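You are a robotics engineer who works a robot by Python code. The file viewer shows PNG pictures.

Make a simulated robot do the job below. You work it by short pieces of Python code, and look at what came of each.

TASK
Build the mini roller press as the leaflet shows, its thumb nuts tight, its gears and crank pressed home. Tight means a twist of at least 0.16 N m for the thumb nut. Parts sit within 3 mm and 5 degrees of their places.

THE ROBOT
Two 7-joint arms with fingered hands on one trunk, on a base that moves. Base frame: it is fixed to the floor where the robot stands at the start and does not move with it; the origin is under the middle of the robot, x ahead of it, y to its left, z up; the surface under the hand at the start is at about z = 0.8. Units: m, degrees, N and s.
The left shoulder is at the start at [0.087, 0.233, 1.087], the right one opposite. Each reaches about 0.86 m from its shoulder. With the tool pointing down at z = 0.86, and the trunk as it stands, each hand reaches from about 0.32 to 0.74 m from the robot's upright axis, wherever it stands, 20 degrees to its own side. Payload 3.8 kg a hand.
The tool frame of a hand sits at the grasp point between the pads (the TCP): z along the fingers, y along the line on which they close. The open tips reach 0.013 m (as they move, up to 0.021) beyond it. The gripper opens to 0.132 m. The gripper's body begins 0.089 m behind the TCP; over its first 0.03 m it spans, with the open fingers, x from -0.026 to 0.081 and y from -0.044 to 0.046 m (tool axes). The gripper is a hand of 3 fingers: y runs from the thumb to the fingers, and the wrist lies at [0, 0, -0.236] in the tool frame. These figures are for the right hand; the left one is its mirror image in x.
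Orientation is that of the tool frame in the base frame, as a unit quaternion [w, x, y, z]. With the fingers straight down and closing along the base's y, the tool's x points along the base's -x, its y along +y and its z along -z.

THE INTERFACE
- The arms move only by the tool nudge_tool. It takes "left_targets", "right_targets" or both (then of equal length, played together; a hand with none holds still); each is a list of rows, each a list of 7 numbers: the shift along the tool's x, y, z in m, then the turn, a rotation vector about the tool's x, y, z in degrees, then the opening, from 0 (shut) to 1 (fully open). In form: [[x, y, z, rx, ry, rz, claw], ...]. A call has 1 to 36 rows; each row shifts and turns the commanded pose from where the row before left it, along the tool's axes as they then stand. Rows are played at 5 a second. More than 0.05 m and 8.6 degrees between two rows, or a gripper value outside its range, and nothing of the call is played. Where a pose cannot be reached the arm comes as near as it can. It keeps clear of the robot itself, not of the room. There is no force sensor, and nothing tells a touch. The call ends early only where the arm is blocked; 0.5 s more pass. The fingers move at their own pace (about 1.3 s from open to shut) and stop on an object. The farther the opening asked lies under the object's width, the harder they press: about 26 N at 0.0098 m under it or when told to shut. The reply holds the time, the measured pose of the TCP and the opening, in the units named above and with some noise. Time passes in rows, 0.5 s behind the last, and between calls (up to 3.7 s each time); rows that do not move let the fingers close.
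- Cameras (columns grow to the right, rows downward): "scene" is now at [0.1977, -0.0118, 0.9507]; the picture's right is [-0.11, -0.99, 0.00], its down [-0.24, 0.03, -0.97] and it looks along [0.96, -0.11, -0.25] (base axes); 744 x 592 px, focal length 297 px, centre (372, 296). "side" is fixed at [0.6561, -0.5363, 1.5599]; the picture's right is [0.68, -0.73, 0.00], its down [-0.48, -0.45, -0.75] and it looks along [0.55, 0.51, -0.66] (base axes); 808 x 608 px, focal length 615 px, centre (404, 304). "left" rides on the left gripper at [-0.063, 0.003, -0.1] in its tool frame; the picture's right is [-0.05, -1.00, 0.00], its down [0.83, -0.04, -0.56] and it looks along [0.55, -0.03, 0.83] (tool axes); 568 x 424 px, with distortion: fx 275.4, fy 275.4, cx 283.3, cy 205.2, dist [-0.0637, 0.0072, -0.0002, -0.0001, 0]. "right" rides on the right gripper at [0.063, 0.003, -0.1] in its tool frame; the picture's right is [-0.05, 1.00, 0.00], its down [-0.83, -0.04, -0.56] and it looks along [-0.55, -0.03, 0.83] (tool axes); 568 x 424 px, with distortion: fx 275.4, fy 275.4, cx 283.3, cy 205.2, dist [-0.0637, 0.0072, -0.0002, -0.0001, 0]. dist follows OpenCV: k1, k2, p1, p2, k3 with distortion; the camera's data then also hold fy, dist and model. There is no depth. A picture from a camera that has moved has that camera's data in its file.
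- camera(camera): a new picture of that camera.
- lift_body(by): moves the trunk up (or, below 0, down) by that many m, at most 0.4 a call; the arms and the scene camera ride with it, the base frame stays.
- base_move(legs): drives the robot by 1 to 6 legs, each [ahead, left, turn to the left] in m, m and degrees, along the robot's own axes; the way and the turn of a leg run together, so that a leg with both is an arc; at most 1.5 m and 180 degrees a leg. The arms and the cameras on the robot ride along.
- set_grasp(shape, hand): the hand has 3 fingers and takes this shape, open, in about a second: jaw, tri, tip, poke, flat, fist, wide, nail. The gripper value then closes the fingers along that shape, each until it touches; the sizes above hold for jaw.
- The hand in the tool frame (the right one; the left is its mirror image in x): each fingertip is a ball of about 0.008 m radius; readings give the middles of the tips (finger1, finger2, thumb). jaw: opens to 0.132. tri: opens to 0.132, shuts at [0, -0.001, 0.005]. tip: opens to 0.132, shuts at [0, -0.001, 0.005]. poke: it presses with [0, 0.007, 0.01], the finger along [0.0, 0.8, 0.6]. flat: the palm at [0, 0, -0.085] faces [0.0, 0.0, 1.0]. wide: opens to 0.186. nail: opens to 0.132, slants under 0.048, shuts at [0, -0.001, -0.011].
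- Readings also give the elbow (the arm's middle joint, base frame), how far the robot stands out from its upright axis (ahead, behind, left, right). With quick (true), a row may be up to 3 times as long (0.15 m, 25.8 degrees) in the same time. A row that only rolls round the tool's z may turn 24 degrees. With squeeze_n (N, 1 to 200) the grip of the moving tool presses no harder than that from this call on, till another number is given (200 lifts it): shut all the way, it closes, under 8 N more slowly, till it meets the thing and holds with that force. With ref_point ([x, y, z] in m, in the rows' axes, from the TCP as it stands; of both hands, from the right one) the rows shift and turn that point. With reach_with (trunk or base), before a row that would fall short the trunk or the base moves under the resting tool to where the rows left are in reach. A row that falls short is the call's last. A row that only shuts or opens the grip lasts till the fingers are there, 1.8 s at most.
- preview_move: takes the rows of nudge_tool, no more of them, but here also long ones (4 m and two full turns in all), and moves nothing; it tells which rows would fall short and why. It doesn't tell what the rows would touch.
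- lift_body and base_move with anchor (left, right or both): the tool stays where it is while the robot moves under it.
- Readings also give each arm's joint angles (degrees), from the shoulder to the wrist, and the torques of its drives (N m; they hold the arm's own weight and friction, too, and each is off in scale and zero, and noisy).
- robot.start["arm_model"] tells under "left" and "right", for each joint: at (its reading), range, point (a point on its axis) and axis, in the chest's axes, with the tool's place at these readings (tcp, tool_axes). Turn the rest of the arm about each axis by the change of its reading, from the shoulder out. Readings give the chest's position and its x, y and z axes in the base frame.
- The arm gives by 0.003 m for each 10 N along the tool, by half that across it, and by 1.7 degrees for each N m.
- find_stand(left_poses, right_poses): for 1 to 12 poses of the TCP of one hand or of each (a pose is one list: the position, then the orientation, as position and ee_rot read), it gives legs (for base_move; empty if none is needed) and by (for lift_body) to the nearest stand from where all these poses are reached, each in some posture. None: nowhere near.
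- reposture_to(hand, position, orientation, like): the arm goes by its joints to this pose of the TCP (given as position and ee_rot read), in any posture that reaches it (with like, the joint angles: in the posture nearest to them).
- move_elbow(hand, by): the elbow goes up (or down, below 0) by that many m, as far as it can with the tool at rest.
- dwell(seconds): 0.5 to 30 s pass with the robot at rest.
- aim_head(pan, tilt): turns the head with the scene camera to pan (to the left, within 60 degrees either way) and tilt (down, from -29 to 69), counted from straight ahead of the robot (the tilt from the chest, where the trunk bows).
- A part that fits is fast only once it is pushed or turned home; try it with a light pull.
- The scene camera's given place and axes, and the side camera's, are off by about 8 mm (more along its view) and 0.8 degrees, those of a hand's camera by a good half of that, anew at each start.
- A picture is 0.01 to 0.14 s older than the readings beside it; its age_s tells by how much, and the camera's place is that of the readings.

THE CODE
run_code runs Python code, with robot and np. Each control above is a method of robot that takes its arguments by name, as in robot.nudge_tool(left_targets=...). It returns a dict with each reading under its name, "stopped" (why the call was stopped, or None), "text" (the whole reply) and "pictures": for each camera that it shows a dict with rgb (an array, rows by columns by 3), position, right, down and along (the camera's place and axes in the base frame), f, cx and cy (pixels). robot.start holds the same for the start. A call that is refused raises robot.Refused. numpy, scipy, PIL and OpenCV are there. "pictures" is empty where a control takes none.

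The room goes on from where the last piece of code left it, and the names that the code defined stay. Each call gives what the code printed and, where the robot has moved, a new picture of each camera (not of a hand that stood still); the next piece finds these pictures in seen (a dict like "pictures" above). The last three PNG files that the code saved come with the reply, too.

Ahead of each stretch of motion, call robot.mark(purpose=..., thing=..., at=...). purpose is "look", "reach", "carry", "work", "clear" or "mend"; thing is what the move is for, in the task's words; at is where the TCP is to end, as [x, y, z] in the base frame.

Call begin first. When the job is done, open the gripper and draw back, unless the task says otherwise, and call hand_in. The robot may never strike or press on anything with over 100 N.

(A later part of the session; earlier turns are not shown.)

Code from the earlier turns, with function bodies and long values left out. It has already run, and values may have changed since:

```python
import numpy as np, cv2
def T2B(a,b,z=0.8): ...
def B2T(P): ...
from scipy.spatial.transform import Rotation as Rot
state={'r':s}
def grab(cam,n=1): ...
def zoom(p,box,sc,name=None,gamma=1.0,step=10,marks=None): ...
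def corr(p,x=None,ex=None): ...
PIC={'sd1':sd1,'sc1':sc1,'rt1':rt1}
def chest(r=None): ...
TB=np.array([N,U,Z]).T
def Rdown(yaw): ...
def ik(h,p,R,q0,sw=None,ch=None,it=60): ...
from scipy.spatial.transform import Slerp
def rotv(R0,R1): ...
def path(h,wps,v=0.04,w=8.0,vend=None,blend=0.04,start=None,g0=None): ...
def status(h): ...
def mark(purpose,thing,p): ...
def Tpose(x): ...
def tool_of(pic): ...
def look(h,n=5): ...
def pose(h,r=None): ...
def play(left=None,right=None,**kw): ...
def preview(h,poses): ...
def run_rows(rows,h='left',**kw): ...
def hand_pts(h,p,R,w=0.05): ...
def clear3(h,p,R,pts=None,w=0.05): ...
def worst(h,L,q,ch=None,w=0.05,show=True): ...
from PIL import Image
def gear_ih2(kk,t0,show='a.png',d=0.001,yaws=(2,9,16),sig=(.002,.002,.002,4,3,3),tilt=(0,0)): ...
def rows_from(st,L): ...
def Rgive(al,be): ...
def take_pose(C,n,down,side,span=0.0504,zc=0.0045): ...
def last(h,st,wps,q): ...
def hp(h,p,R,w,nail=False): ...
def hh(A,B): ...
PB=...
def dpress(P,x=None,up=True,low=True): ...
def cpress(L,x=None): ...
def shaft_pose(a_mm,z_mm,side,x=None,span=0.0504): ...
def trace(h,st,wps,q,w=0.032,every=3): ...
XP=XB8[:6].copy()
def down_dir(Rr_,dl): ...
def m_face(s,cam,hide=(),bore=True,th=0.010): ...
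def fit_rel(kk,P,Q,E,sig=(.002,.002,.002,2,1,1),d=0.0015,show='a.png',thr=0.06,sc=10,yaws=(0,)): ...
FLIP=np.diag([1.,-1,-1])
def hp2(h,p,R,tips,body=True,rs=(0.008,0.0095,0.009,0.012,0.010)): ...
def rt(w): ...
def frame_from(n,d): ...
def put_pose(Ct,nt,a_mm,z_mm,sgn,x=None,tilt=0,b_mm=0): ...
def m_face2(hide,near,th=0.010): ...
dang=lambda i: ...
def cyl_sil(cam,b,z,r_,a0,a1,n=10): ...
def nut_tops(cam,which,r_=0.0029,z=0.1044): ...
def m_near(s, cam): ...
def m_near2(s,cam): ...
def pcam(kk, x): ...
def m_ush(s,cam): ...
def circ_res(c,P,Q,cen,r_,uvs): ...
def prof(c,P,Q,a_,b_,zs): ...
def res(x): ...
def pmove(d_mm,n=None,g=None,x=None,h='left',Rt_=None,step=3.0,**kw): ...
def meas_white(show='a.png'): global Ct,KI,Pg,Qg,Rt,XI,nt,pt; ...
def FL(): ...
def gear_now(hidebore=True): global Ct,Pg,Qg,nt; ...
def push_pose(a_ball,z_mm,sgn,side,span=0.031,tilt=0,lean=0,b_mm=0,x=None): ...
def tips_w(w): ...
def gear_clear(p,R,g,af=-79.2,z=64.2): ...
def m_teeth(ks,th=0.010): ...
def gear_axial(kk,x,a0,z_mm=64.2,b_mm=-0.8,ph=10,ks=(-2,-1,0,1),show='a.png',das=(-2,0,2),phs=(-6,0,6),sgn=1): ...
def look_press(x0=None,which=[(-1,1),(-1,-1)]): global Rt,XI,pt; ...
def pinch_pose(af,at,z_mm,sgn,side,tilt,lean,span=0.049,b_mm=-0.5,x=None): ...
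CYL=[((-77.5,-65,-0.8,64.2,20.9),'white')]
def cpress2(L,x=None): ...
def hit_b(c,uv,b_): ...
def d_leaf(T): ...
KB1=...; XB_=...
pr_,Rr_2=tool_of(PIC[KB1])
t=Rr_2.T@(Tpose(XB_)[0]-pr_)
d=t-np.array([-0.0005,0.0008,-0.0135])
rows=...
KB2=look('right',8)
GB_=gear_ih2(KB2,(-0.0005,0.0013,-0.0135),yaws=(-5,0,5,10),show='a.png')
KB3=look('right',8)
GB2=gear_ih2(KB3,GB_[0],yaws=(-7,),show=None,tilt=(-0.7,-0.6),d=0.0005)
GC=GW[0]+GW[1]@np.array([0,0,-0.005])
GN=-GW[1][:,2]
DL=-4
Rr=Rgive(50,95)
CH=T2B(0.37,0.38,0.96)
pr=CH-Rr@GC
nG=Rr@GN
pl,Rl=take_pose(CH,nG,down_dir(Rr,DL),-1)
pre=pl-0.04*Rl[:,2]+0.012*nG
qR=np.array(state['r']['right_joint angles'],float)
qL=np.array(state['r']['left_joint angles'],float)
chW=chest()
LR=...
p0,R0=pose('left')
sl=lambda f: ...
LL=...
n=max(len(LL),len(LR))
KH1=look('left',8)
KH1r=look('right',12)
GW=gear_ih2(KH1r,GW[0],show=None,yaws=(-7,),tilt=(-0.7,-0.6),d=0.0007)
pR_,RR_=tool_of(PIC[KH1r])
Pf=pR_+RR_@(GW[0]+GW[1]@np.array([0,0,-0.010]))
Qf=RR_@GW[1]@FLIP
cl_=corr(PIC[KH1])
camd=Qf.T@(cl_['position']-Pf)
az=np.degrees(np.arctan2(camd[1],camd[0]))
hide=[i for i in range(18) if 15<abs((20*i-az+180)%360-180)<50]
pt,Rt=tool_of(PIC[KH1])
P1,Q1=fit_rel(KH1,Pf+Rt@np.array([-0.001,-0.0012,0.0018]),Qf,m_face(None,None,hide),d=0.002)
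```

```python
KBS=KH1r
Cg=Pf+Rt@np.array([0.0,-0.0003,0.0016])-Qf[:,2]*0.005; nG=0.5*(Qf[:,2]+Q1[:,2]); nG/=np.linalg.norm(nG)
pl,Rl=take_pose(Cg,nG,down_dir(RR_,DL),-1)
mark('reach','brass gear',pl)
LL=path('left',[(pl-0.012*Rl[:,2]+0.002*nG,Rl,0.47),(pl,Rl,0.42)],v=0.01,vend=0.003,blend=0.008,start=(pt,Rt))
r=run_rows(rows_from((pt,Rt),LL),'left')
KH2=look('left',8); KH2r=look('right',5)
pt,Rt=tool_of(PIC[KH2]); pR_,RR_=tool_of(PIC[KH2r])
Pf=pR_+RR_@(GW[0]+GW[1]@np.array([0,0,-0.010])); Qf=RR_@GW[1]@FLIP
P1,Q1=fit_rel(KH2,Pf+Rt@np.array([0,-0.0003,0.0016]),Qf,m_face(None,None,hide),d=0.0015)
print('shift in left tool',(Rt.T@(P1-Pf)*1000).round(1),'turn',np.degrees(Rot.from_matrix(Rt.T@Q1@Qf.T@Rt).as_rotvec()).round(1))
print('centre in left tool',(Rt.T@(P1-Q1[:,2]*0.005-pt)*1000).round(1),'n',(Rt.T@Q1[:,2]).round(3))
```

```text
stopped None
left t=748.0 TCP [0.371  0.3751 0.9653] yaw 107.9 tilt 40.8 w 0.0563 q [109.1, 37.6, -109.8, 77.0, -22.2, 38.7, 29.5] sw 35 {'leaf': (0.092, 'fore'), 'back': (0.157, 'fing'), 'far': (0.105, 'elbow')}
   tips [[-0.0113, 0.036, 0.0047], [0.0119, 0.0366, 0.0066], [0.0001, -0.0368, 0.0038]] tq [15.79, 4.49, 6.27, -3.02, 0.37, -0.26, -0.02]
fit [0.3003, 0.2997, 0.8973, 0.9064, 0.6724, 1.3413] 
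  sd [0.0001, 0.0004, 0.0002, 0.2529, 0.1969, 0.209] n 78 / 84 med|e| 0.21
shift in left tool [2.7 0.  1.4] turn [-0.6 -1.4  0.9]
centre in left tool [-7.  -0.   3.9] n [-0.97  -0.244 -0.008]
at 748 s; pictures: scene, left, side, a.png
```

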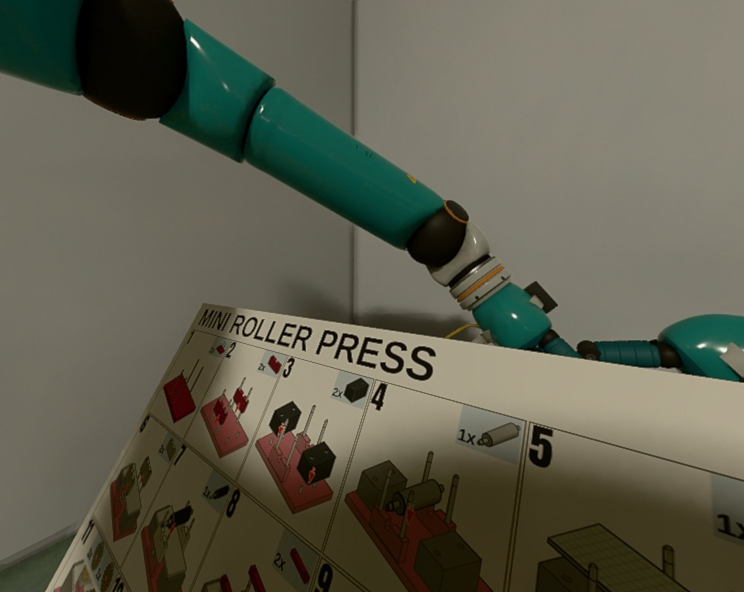

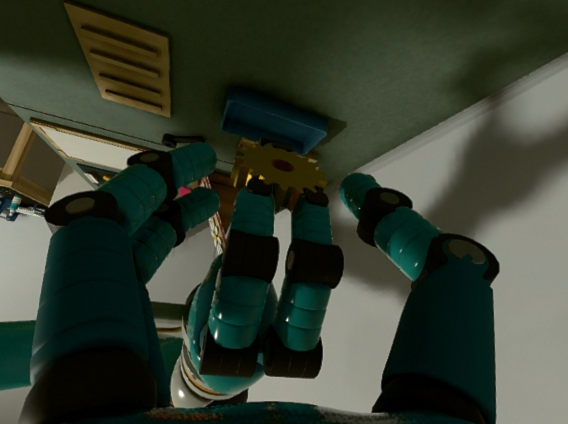

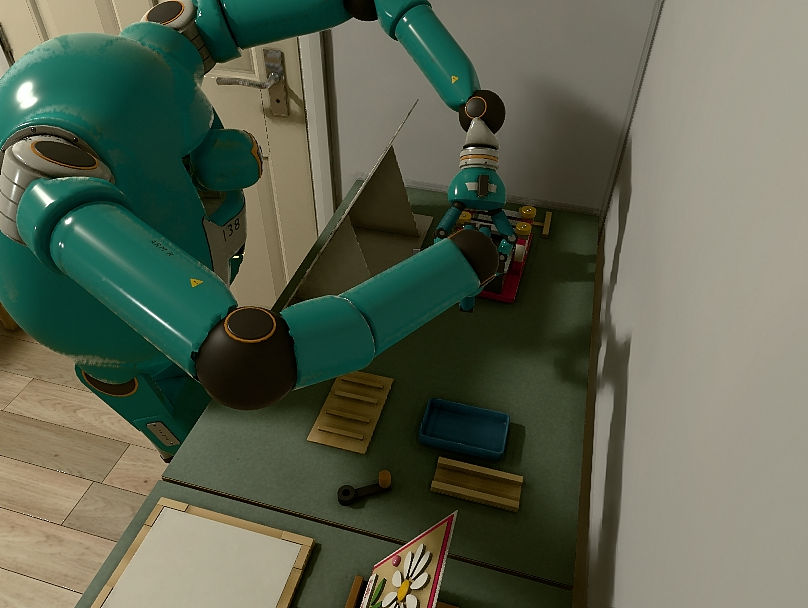

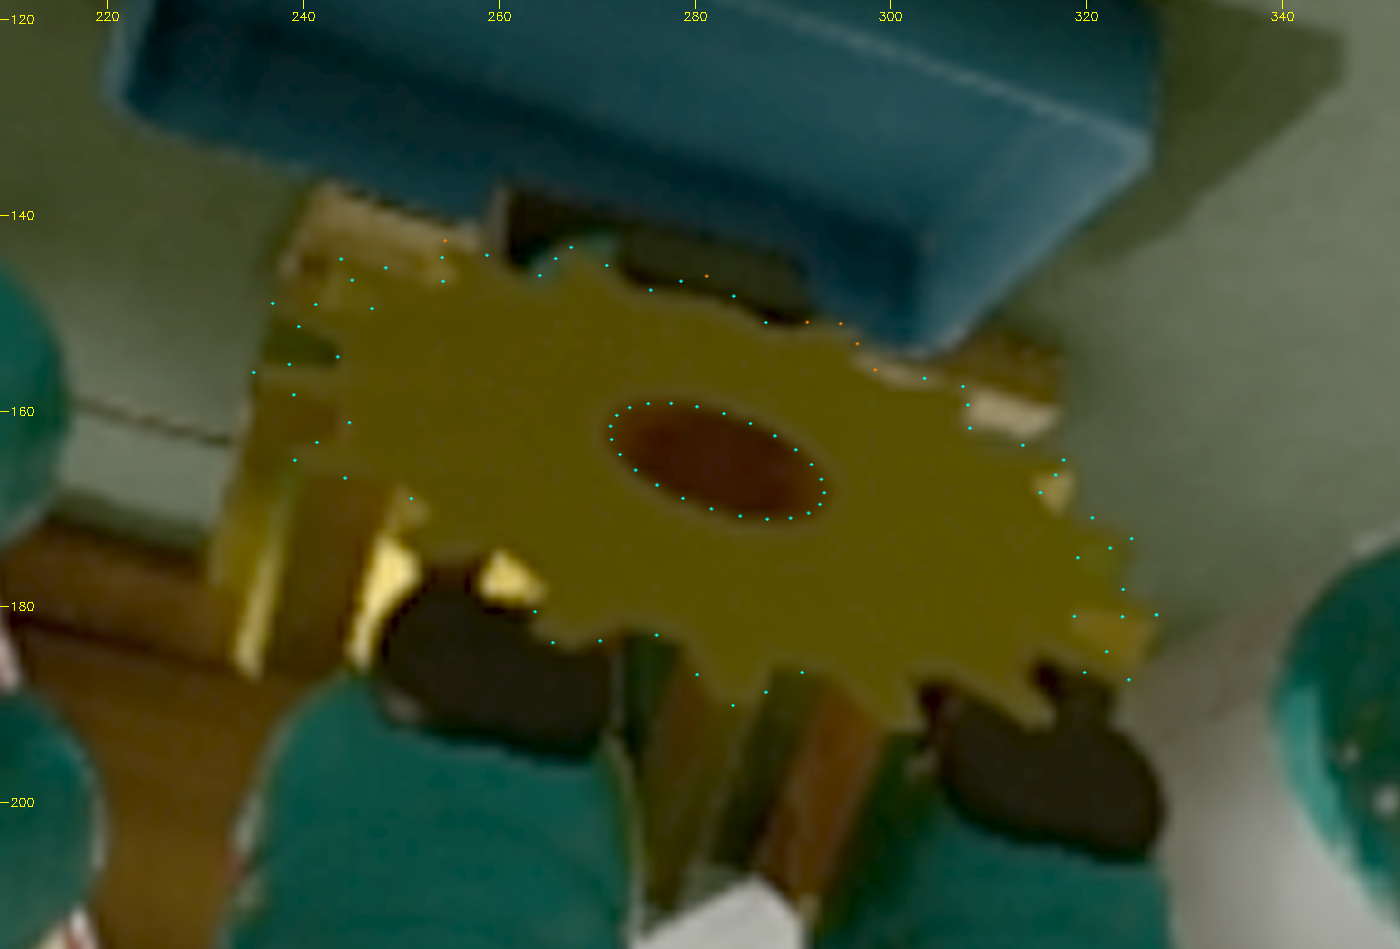

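```python
r=run_rows([[0,0,0,0,0,0,0.17]]*3,'left',squeeze_n=16); status('right')
KH3=look('left',8); KH3r=look('right',5)
pt,Rt=tool_of(PIC[KH3]); P2,Q2=fit_rel(KH3,P1,Q1,m_face(None,None,hide),d=0.0015)
print('centre in left tool',(Rt.T@(P2-Q2[:,2]*0.005-pt)*1000).round(1),'n',(Rt.T@Q2[:,2]).round(3))
tipsL=np.array(state['r']['left_fingertips']); print([(Q2.T@(pt+Rt@t-P2)*1000+[0,0,5]).round(1) for t in tipsL])
pR_,RR_=tool_of(PIC[KH3r]); A=hp2('left',pt,Rt,tipsL)
print([hh(A,hp2('right',pR_+RR_@np.array([-0.012*min(1,d/0.012),0.003*min(1,d/0.012),-d]),RR_,rt(0.046)))[0] for d in (0,0.004,0.008,0.012,0.018,0.025,0.035,0.05)])
```

```text
stopped None
left t=749.7 TCP [0.3716 0.3754 0.9655] yaw 108.0 tilt 41.0 w 0.0257 q [109.1, 37.7, -109.8, 77.0, -22.2, 38.5, 29.5] sw 35 {'leaf': (0.092, 'fore'), 'back': (0.166, 'fing'), 'far': (0.104, 'elbow')}
   tips [[-0.0118, 0.0241, 0.0056], [0.0117, 0.0099, 0.0022], [0.0005, -0.021, 0.0037]] tq [16.05, 3.97, 6.49, -1.71, 0.57, 0.28, 0.02]
right t=749.7 TCP [0.3704 0.3837 0.9558] yaw 4.4 tilt 50.1 w 0.0238 q [74.1, 57.9, -68.1, 92.6, 118.2, -43.2, -47.9] sw 1 {'leaf': (0.112, 'cam'), 'back': (0.158, 'fore'), 'far': (0.435, 'fing')}
   tips [[0.0125, 0.0185, -0.0107], [-0.0114, 0.0182, -0.0112], [0.0001, -0.0255, -0.0114]] tq [15.43, 5.04, 8.74, -1.55, 0.16, 1.18, 0.01]
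fit [0.2991, 0.3012, 0.9014, -0.4234, 0.519, -0.1211] 
  sd [0.0002, 0.0005, 0.0003, 0.3267, 0.2462, 0.2361] n 62 / 84 med|e| 0.21
centre in left tool [-7.3  1.4  4. ] n [-0.967 -0.254 -0.005]
[array([-22.3,   6.2,  -1.5]), array([ -3.7,  -1.2, -20.6]), array([23.1, -5.1, -1.9])]
[0.0058, 0.0073, 0.0067, 0.0071, 0.008, 0.0086, 0.0124, 0.0223]
at 750 s; pictures: scene, left, side, a.png
```

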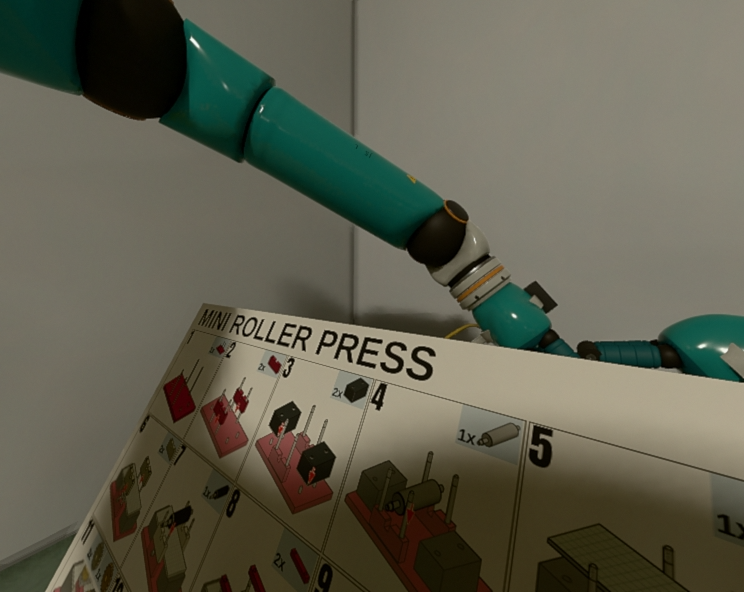

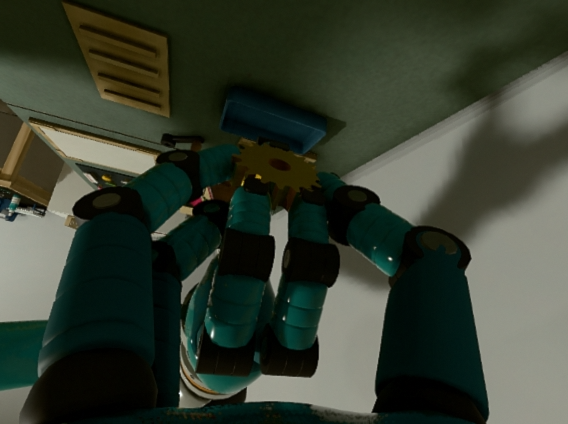

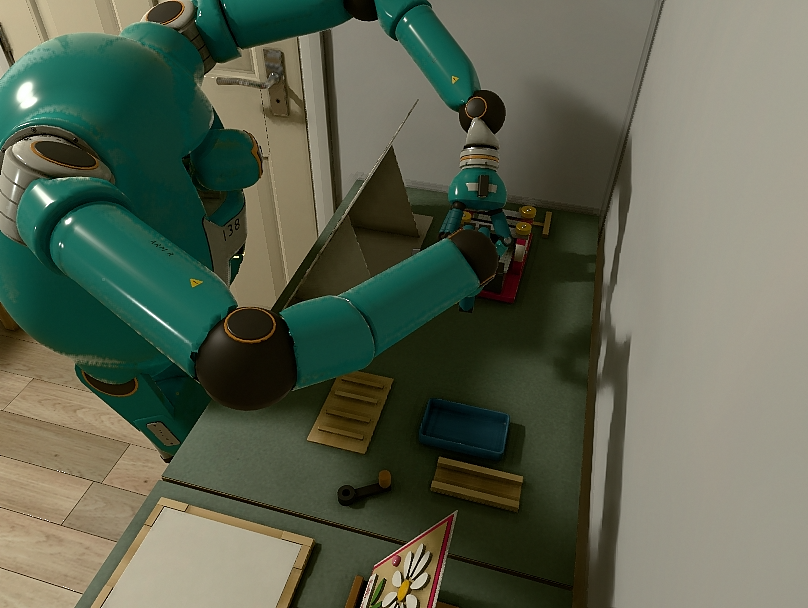

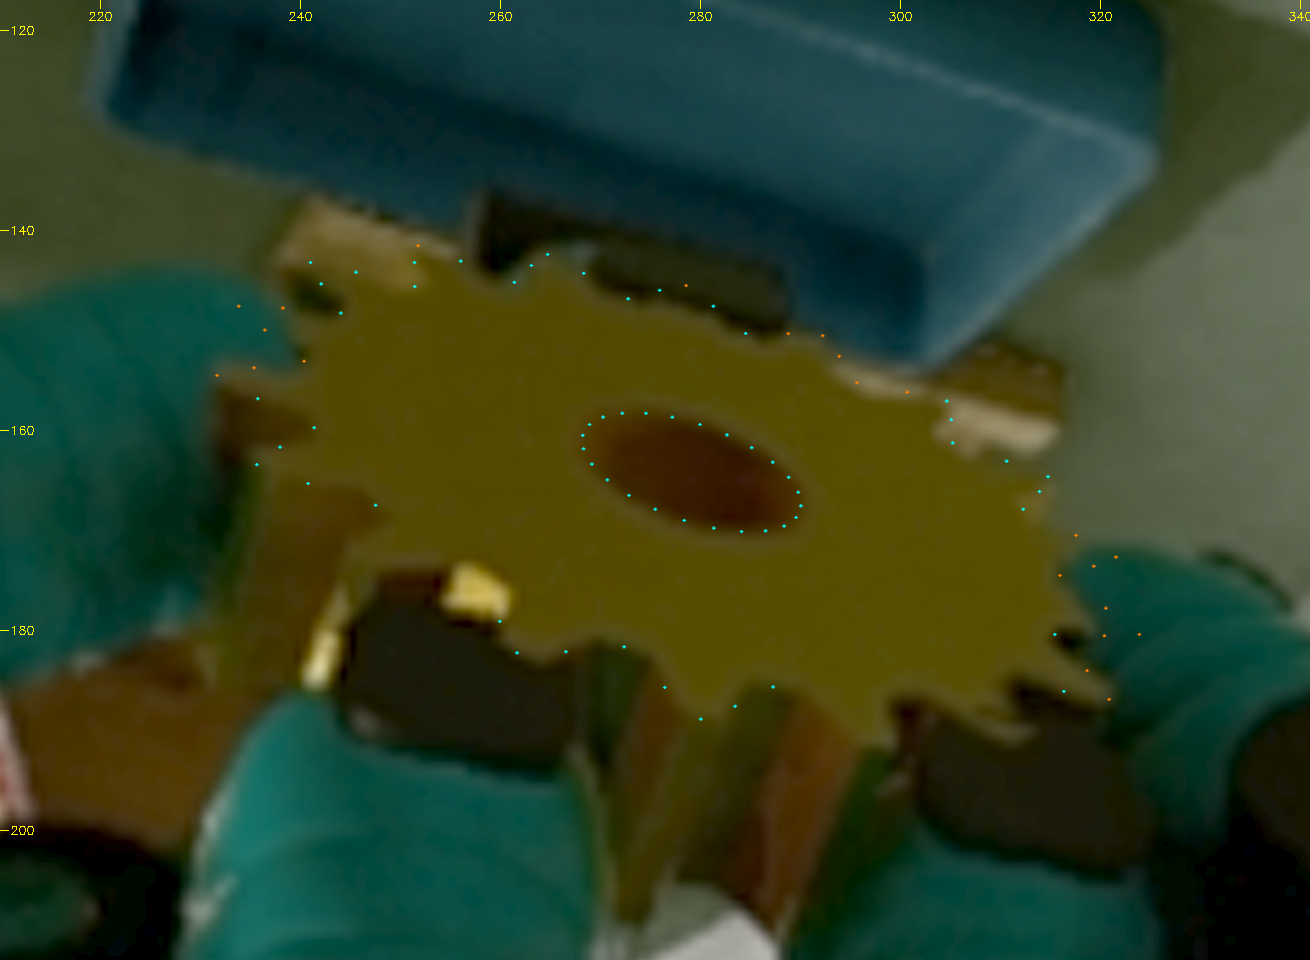

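```python
mark('clear','brass gear',pR_+RR_@np.array([-0.012,0.003,-0.05]))
rows=[[0,0,0,0,0,0,0.29],[0,0,0,0,0,0,0.35],[0,0,0,0,0,0,0.35]]+[[-0.004,0.001,-0.004,0,0,0,0.35]]*3+[[0,0,-d,0,ry,0,0.35] for d,ry in ((0.008,0),(0.012,1),(0.012,3),(0.008,3))]
r=run_rows(rows,'right'); status('left')
KH4=look('left',12)
pt,Rt=tool_of(PIC[KH4]); p3,R3=tool_of(PIC[KH3]); P2=pt+Rt@R3.T@(P2-p3); Q2=Rt@R3.T@Q2
cl_=corr(PIC[KH4]); camd=Q2.T@(cl_['position']-P2); az=np.degrees(np.arctan2(camd[1],camd[0]))
hide=[i for i in range(18) if 62<abs((20*i-az+180)%360-180)<112]
P2,Q2=fit_rel(KH4,P2,Q2,m_face(None,None,hide),d=0.0015,sig=(.002,.002,.002,3,3,3))
Ct=Rt.T@(P2-Q2[:,2]*0.005-pt); nt=Rt.T@Q2[:,2]; Xt=Rt.T@Q2[:,0]; print('centre in left tool',(Ct*1000).round(1),'n',nt.round(3))
def phase_of(Qg_,x=None):
    v=Tpose(XP if x is None else x)[1].T@Qg_[:,0]; return (np.degrees(np.arctan2(v[1],v[2]))+10)%20-10
for tl in (-10,-15,-20): print(tl,phase_of(put_pose(Ct,nt,-90,26,1,tilt=tl)[1]@Rt.T@Q2))
```

```text
stopped None
right t=752.9 TCP [0.3855 0.3472 0.9905] yaw 4.8 tilt 50.3 w 0.0468 q [74.7, 58.3, -62.0, 82.9, 127.9, -59.8, -57.8] sw -3 {'leaf': (0.144, 'cam'), 'back': (0.112, 'fore'), 'far': (0.464, 'fing')}
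   tips [[0.0122, 0.031, -0.0107], [-0.0119, 0.0303, -0.0096], [0.0003, -0.0326, -0.0111]] tq [16.44, 5.13, 8.17, -0.32, 0.67, 0.42, -0.05]
left t=752.9 TCP [0.3708 0.3751 0.9651] yaw 108.0 tilt 40.9 w 0.026 q [109.1, 37.7, -109.8, 77.1, -22.2, 38.5, 29.5] sw 35 {'leaf': (0.092, 'fore'), 'back': (0.166, 'fing'), 'far': (0.104, 'elbow')}
   tips [[-0.0118, 0.0241, 0.0056], [0.0117, 0.0131, 0.0027], [0.0001, -0.0201, 0.0034]] tq [16.72, 4.48, 6.51, -3.02, 0.44, -0.3, 0.01]
fit [0.3005, 0.3011, 0.8997, 0.1318, 0.4457, -1.0362] 
  sd [0.0002, 0.0006, 0.0003, 0.2944, 0.2657, 0.2485] n 56 / 72 med|e| 0.15
centre in left tool [-7.   1.2  5.1] n [-0.966 -0.257  0.014]
-10 8.214084301177053
-15 3.214084301177053
-20 -1.785915698822933
at 753 s; pictures: scene, right, side, a.png
```

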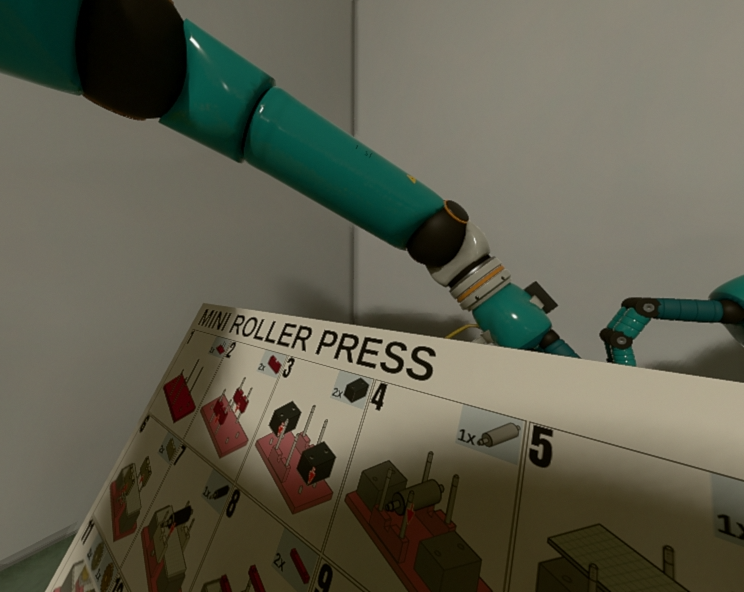

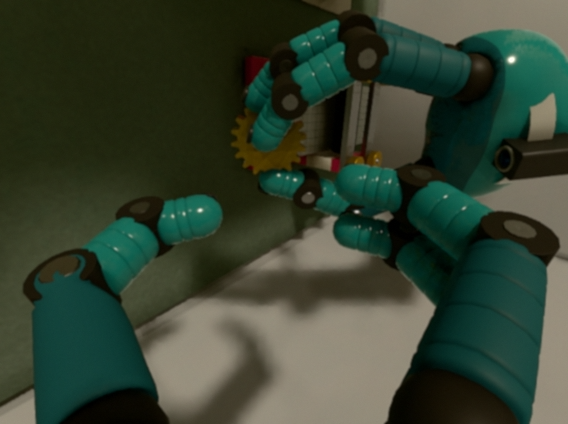

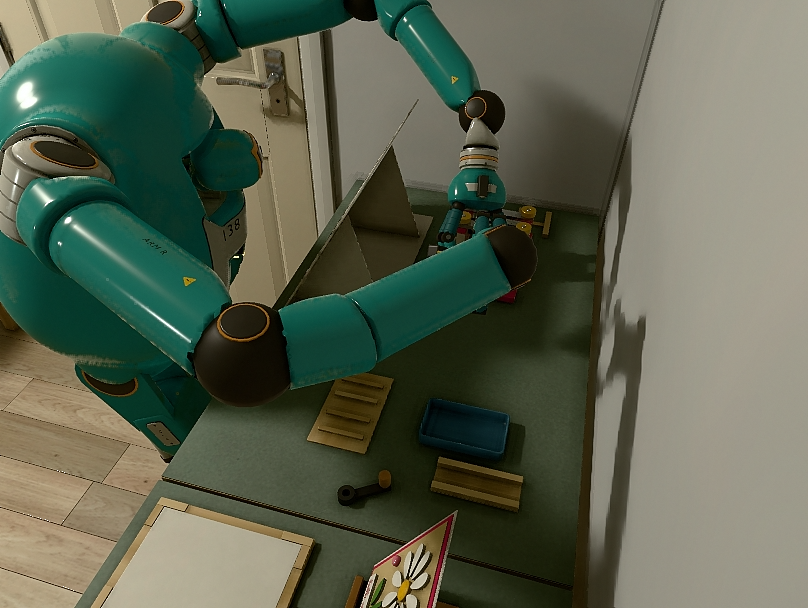

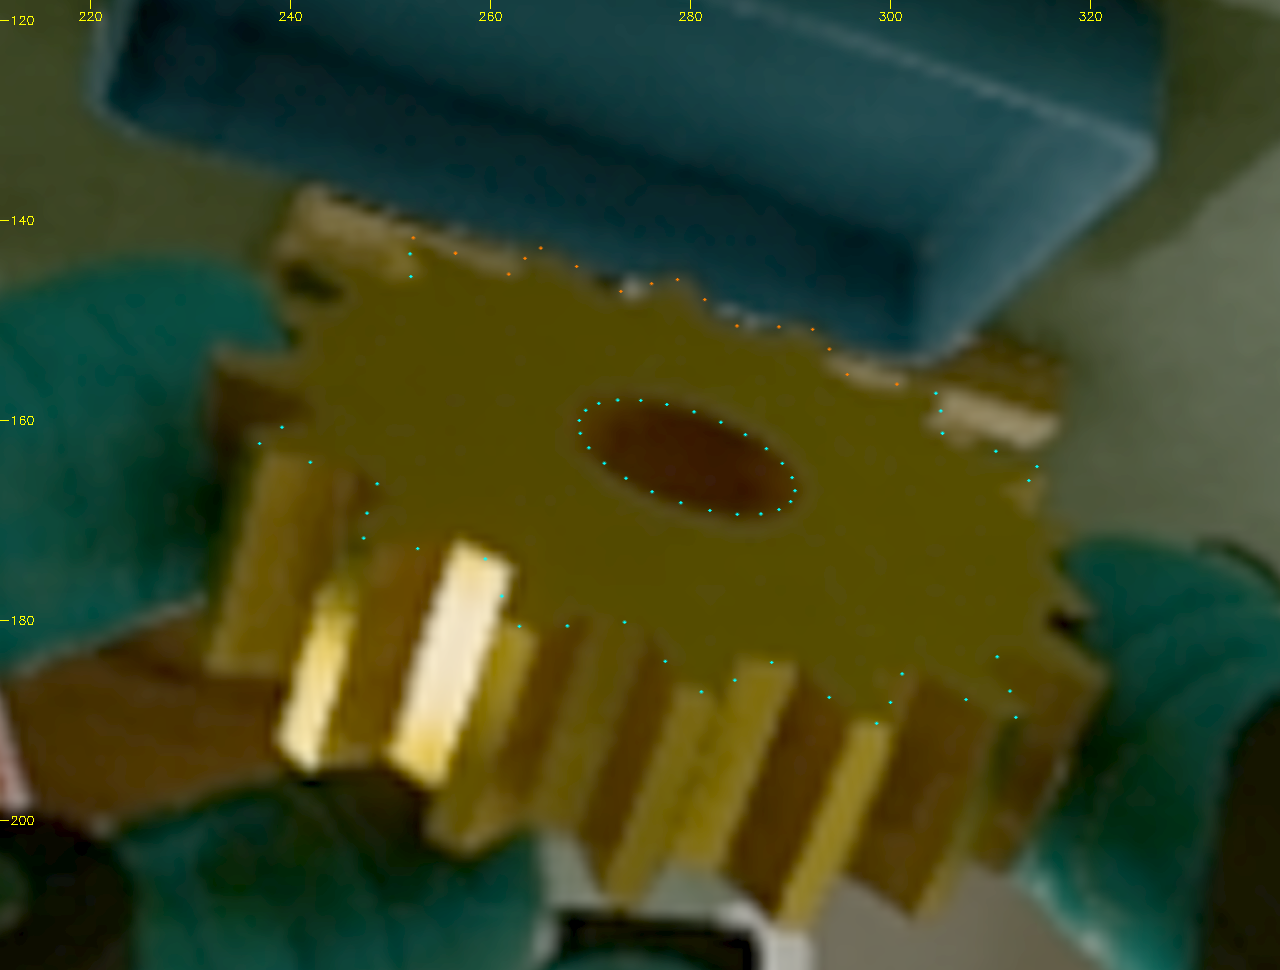

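```python
import inspect
kl=look('left',8); kr=look('right',8)
Image.fromarray(PIC[kl]['rgb']).resize((1136,848),Image.BICUBIC).save('a.png')
Image.fromarray(PIC[kr]['rgb']).resize((1136,848),Image.BICUBIC).save('b.png')
s=grab('side',3); Image.fromarray(s['rgb']).save('c.png')
print(kl,kr); status('left'); status('right'); print(Ct,nt,XP,hide,tipsL,az)
print(CYL,PB)
```

```text
lt276 rt277
left t=752.9 TCP [0.3727 0.3745 0.9653] yaw 107.9 tilt 41.1 w 0.026 q [109.1, 37.7, -109.8, 77.1, -22.2, 38.5, 29.5] sw 35 {'leaf': (0.092, 'fore'), 'back': (0.164, 'fing'), 'far': (0.104, 'elbow')}
   tips [[-0.0118, 0.0241, 0.0056], [0.0117, 0.0131, 0.0027], [0.0001, -0.0201, 0.0034]] tq [16.72, 4.48, 6.51, -3.02, 0.44, -0.3, 0.01]
right t=752.9 TCP [0.3849 0.3496 0.9919] yaw 4.7 tilt 50.5 w 0.0468 q [74.7, 58.3, -62.0, 82.9, 127.9, -59.8, -57.8] sw -3 {'leaf': (0.143, 'cam'), 'back': (0.112, 'fore'), 'far': (0.462, 'fing')}
   tips [[0.0122, 0.031, -0.0107], [-0.0119, 0.0303, -0.0096], [0.0003, -0.0326, -0.0111]] tq [16.44, 5.13, 8.17, -0.32, 0.67, 0.42, -0.05]
[-0.00703179  0.00119099  0.0051183 ] [-0.96619599 -0.25742209  0.01411319] [ 0.37834651  0.60733007  0.8165     -2.46180729  0.          0.        ] [0, 7, 8, 9, 16, 17] [[-0.0118  0.0241  0.0056]
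 [ 0.0117  0.0099  0.0022]
 [ 0.0005 -0.021   0.0037]] -109.22474397835076
[((-77.5, -65, -0.8, 64.2, 20.9), 'white')] {'plate': ((-66.3, -109, -15.7), (66.3, 109, 0)), 'frame': ((-63.5, -39, 0), (63.5, 39, 81.5)), 'tie': ((-68, -39.1, 81.5), (68, 39.1, 88.7)), 'sup': ((-44, -103, 0), (44, 103, 47))}
at 753 s; pictures: a.png, b.png, c.png
```

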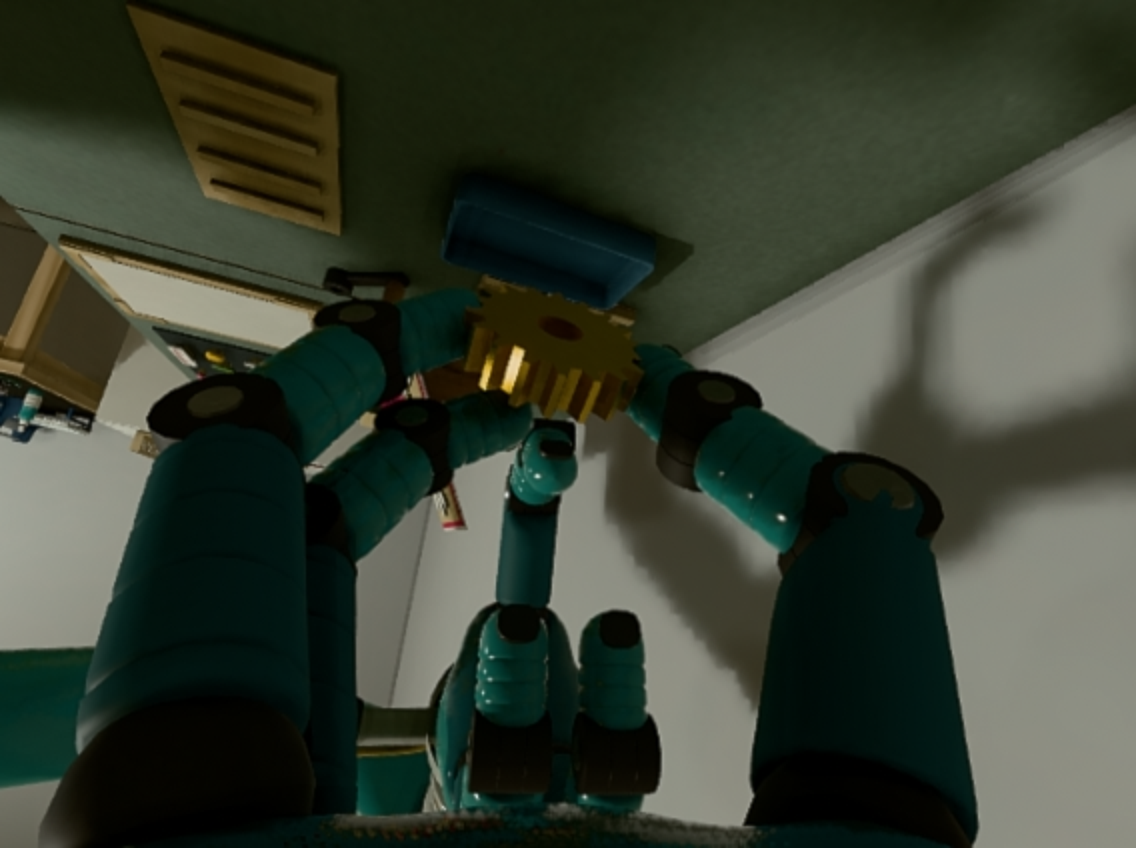

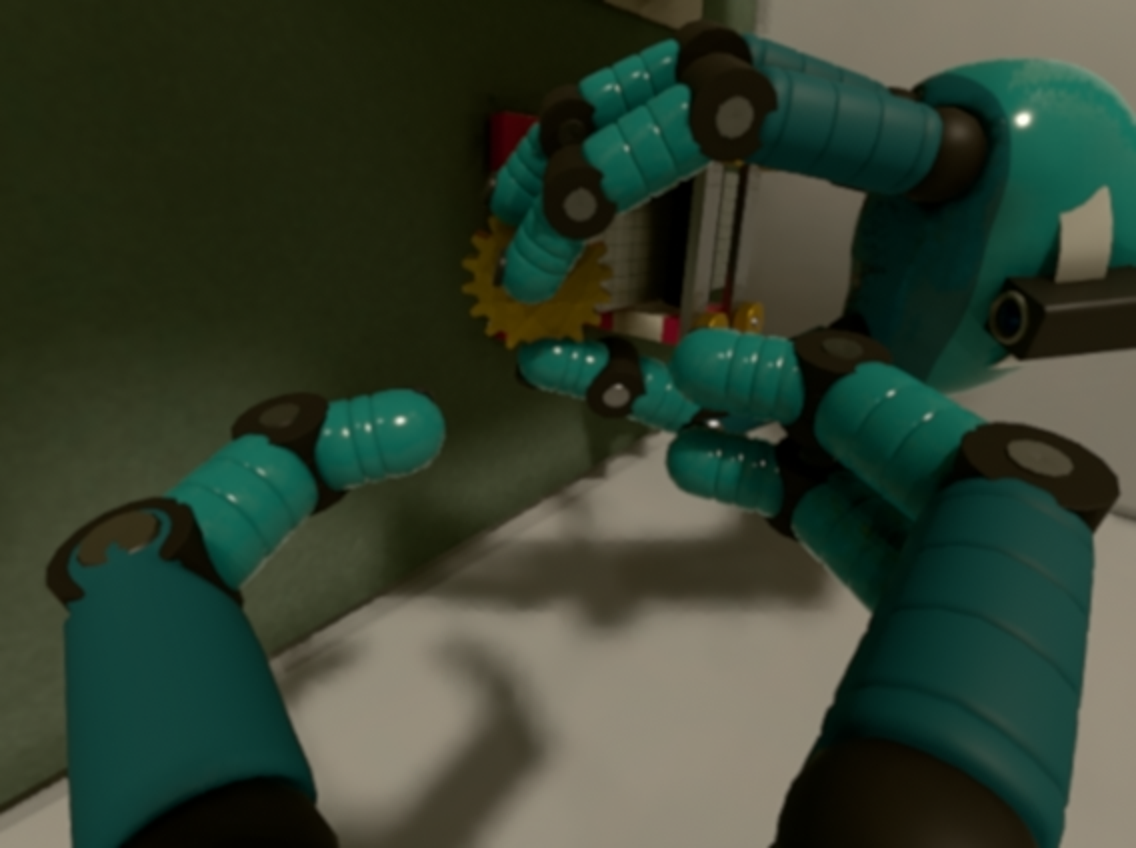

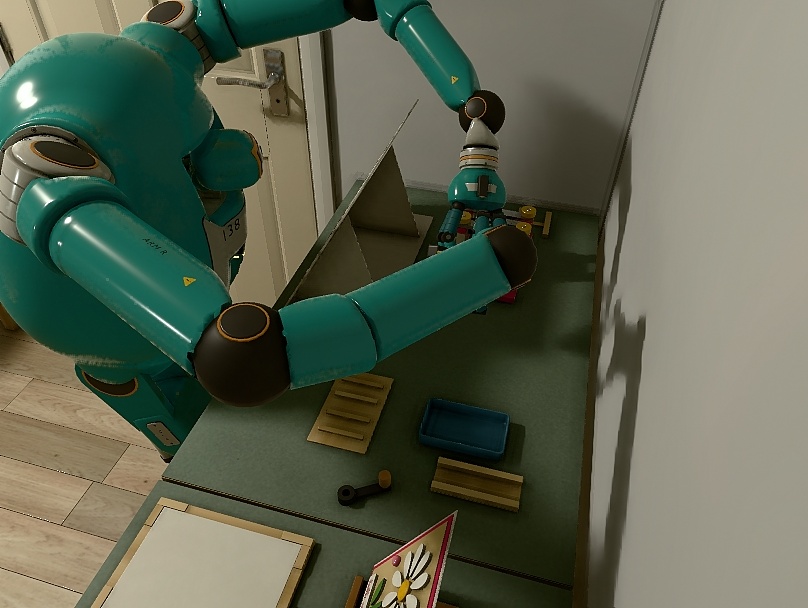

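```python
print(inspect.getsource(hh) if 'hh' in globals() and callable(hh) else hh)
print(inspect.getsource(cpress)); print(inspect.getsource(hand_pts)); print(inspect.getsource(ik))
Ct=np.array([-0.0070,0.0012,0.0045])
tips=[list(t) for t in state['r']['left_fingertips']]
for tilt in(-14,-20,-34):
  for am in(-100,-85,-76):
    p,R=put_pose(Ct,nt,am,26,1,tilt=tilt)
    q,e,pts=ik('left',p,R,np.array(state['r']['left_joint angles']),None,chW)
    print(tilt,am,B2T(p).round(3),q.round(0),round(e,4),cpress2(hp2('left',p,R,tips)),clear3('left',p,R,pts,0.04))
```

```text
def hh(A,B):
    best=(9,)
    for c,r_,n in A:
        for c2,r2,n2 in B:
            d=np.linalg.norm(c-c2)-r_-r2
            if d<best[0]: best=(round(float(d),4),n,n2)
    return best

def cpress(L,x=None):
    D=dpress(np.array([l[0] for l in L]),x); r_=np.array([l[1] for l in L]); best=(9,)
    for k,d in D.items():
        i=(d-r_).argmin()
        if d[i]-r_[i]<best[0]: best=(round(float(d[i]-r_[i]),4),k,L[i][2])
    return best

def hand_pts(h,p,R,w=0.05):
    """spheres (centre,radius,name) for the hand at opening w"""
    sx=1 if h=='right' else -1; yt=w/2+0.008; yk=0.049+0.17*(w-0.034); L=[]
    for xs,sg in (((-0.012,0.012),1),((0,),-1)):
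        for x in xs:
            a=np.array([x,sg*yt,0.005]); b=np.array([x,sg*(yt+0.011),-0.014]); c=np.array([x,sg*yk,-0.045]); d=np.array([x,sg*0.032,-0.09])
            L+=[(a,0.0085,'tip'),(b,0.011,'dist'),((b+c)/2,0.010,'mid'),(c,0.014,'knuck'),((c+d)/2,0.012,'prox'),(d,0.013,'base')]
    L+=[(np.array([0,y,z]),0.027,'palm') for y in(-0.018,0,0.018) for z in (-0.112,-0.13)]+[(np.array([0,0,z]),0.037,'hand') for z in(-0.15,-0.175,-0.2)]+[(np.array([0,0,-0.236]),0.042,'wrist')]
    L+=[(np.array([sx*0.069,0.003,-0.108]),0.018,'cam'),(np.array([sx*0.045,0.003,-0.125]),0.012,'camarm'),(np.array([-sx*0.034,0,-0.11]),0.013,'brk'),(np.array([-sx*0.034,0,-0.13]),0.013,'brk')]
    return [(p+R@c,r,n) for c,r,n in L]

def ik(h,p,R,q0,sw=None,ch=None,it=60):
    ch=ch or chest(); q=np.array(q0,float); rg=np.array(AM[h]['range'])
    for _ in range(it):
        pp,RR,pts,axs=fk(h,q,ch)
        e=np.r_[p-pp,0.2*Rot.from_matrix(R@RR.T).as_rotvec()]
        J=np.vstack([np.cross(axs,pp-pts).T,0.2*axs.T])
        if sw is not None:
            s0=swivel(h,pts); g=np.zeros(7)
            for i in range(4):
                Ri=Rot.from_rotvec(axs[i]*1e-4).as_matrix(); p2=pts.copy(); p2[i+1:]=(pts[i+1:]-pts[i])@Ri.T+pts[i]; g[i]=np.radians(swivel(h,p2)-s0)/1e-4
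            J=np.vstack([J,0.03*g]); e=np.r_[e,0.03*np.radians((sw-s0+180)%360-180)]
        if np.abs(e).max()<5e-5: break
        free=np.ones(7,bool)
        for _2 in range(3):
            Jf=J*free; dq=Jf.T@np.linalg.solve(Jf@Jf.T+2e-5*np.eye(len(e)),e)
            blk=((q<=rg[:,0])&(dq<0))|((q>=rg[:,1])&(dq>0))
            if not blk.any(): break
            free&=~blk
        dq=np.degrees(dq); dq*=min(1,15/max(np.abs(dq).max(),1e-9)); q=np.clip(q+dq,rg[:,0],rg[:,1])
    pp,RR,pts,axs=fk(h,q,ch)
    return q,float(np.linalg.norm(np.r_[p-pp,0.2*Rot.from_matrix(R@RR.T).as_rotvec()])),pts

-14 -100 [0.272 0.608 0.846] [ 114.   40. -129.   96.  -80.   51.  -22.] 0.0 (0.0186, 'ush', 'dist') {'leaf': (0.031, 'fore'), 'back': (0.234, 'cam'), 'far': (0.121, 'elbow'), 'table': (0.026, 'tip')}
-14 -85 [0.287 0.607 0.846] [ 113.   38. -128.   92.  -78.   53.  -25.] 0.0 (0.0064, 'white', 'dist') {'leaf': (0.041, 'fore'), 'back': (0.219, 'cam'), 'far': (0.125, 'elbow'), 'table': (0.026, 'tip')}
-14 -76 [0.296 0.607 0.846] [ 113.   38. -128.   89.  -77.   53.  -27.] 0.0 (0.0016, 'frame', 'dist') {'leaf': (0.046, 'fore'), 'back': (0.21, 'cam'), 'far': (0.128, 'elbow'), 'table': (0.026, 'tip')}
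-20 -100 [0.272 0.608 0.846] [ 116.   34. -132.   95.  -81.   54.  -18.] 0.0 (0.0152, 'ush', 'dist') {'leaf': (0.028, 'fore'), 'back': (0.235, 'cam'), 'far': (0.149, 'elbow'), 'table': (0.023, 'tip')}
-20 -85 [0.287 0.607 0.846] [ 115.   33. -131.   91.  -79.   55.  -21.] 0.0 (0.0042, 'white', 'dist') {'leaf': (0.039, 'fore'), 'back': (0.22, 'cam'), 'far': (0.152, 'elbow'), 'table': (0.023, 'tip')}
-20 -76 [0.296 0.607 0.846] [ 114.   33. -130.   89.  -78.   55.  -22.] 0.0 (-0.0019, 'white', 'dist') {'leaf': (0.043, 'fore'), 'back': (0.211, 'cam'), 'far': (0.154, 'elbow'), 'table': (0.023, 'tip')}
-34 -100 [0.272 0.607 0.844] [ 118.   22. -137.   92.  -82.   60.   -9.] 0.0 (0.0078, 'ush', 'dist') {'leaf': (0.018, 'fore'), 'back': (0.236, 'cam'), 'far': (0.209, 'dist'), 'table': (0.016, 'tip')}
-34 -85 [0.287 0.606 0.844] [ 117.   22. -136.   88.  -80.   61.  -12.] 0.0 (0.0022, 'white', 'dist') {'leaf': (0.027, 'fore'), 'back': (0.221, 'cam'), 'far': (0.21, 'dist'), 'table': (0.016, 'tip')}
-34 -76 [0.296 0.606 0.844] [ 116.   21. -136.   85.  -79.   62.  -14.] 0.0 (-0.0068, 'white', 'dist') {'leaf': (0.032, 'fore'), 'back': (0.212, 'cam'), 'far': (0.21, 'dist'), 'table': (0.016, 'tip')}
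at 753 s; pictures: none, as the robot has not moved
```

```python
pF,RF=put_pose(Ct,nt,-104,26,1,tilt=-14)
p0,R0=pose('left'); pr,Rr_=pose('right')
print(np.degrees(np.linalg.norm(rotv(R0,RF))))
Rm=Slerp([0,1],Rot.from_matrix([R0,RF]))(0.35).as_matrix()
V1=T2B(0.335,0.43,0.925); V2=T2B(0.275,0.515,0.868)
L=path('left',[(V1,Rm,0.17),(V2,RF,0.17)],v=0.022,w=7,blend=0.04)
q=np.array(state['r']['left_joint angles']); HR=hand_pts('right',pr,Rr_,0.047)
for i,(pp,RR,g) in enumerate(L):
    q,e,pts=ik('left',pp,RR,q,None,chW); c=clear3('left',pp,RR,pts,0.03); H=hp2('left',pp,RR,tips)+[(pp+RR@Ct,0.021,'gear')]
    print(i,B2T(pp).round(3),q.round(0),c['leaf'],c['table'][0],cpress2(H),hh(H,HR),round(e,4))
preview('left',L)
```

```text
109.86817634322615
0 [0.369 0.38  0.962] [ 109.   37. -110.   76.  -23.   41.   27.] (0.103, 'fore') 0.143 (0.0893, 'nut', 'cam') (0.0213, 'dist', 'tip') 0.0
1 [0.363 0.388 0.955] [ 108.   37. -110.   74.  -25.   45.   23.] (0.104, 'fore') 0.137 (0.0834, 'nut', 'cam') (0.032, 'dist', 'tip') 0.0
2 [0.357 0.398 0.948] [ 108.   36. -110.   73.  -27.   49.   19.] (0.105, 'fore') 0.129 (0.0781, 'nut', 'cam') (0.0386, 'knuck', 'tip') 0.0
3 [0.35  0.408 0.941] [ 108.   36. -110.   72.  -29.   52.   14.] (0.105, 'fore') 0.122 (0.0744, 'nut', 'cam') (0.0428, 'knuck', 'tip') 0.0
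4 [0.344 0.417 0.934] [ 109.   35. -111.   71.  -32.   55.   10.] (0.106, 'fore') 0.115 (0.0719, 'nut', 'cam') (0.0475, 'knuck', 'tip') 0.0
5 [0.337 0.427 0.928] [ 109.   34. -111.   71.  -34.   57.    6.] (0.106, 'fore') 0.109 (0.0707, 'nut', 'cam') (0.0522, 'knuck', 'tip') 0.0
6 [0.331 0.435 0.921] [ 110.   34. -112.   71.  -37.   59.    3.] (0.106, 'fore') 0.103 (0.0624, 'sup', 'gear') (0.0572, 'knuck', 'tip') 0.0
7 [0.325 0.444 0.916] [ 110.   33. -113.   72.  -39.   60.   -1.] (0.105, 'tip') 0.098 (0.0524, 'sup', 'gear') (0.0624, 'knuck', 'tip') 0.0
8 [0.32  0.452 0.91 ] [ 111.   32. -114.   73.  -42.   61.   -4.] (0.103, 'tip') 0.093 (0.0433, 'sup', 'gear') (0.0636, 'palm', 'tip') 0.0
9 [0.314 0.46  0.905] [ 112.   32. -115.   74.  -45.   61.   -7.] (0.103, 'tip') 0.089 (0.0349, 'sup', 'gear') (0.0643, 'palm', 'tip') 0.0
10 [0.308 0.468 0.9  ] [ 113.   32. -116.   76.  -48.   61.  -10.] (0.099, 'tip') 0.084 (0.0275, 'sup', 'gear') (0.066, 'palm', 'tip') 0.0
11 [0.302 0.476 0.894] [ 114.   31. -118.   79.  -52.   60.  -12.] (0.092, 'tip') 0.079 (0.0217, 'sup', 'gear') (0.0687, 'palm', 'tip') 0.0
12 [0.297 0.484 0.889] [ 115.   31. -119.   81.  -55.   60.  -14.] (0.085, 'tip') 0.073 (0.018, 'sup', 'gear') (0.0714, 'palm', 'tip') 0.0
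13 [0.291 0.492 0.883] [ 116.   30. -121.   84.  -59.   58.  -15.] (0.078, 'tip') 0.067 (0.0171, 'sup', 'gear') (0.0761, 'palm', 'tip') 0.0
14 [0.285 0.5   0.878] [ 117.   30. -123.   88.  -63.   57.  -16.] (0.072, 'tip') 0.06 (0.0191, 'sup', 'gear') (0.0829, 'palm', 'tip') 0.0
15 [0.281 0.507 0.873] [ 118.   29. -125.   90.  -67.   55.  -17.] (0.062, 'hand') 0.055 (0.0228, 'sup', 'gear') (0.0905, 'palm', 'tip') 0.0
16 [0.277 0.512 0.87 ] [ 119.   29. -126.   93.  -70.   54.  -17.] (0.053, 'hand') 0.051 (0.0258, 'sup', 'gear') (0.0961, 'hand', 'tip') 0.0
17 [0.275 0.515 0.868] [ 120.   28. -127.   94.  -72.   54.  -17.] (0.048, 'hand') 0.049 (0.0278, 'sup', 'gear') (0.0988, 'hand', 'tip') 0.0
preview: every row is in reach
at 753 s; pictures: scene, side
```

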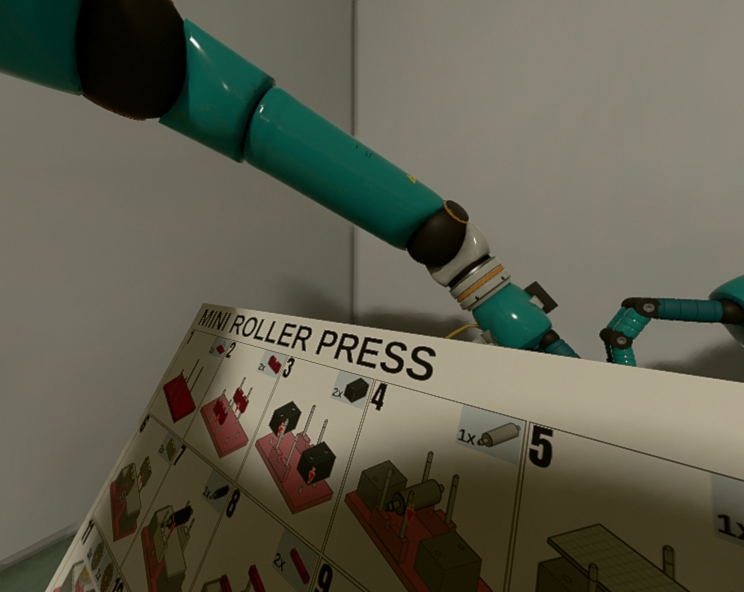

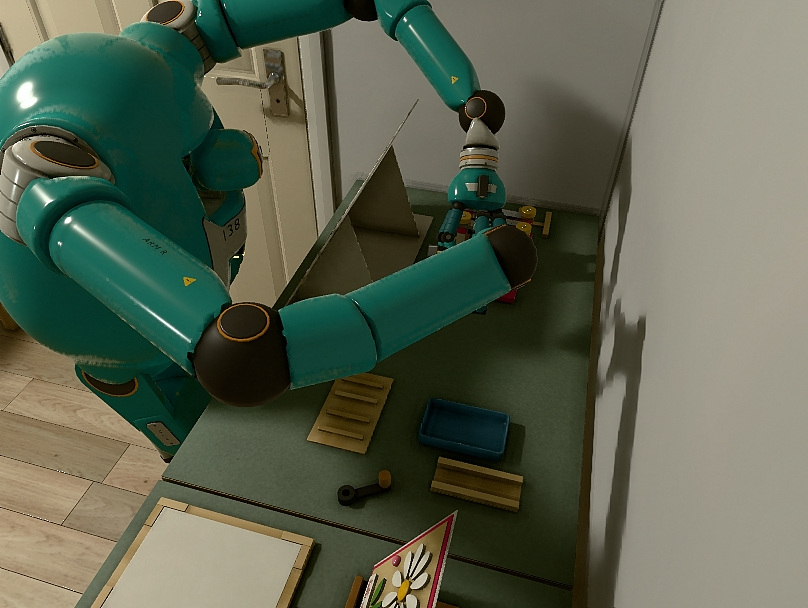

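```python
mark('carry','brass gear',put_pose(Ct,nt,-76,26,1,tilt=-14)[0])
r=play(left=L); status('left')
KL1=look('left',8); KR1=look('right',8)
Image.fromarray(PIC[KL1]['rgb']).resize((1136,848),Image.BICUBIC).save('a.png')
Image.fromarray(PIC[KR1]['rgb']).resize((1136,848),Image.BICUBIC).save('b.png')
```

```text
["left joints allow a turn about the tool's z of: [150.0, -200.0]"]
left t=757.0 TCP [0.2724 0.5149 0.8681] yaw 12.7 tilt 14.2 w 0.0242 q [119.9, 28.7, -126.5, 94.6, -72.6, 53.6, -16.1] sw 53 {'leaf': (0.036, 'hand'), 'back': (0.232, 'cam'), 'far': (0.162, 'upper')}
   tips [[-0.0129, 0.0228, 0.0056], [0.0119, 0.0151, 0.004], [0.0003, -0.0225, 0.0041]] tq [15.17, 4.3, 4.44, -3.41, -0.06, 0.28, 0.04]
   err mm [-2.6 -0.1  0.1] deg [-0.13 -0.23  0.13]
left t=757.0 TCP [0.2743 0.515  0.868 ] yaw 12.8 tilt 14.1 w 0.0242 q [119.9, 28.7, -126.5, 94.6, -72.6, 53.6, -16.1] sw 53 {'leaf': (0.038, 'fore'), 'back': (0.23, 'cam'), 'far': (0.162, 'upper')}
   tips [[-0.0129, 0.0228, 0.0056], [0.0119, 0.0151, 0.004], [0.0003, -0.0225, 0.0041]] tq [15.17, 4.3, 4.44, -3.41, -0.06, 0.28, 0.04]
at 757 s; pictures: scene, left, side, a.png, b.png
```

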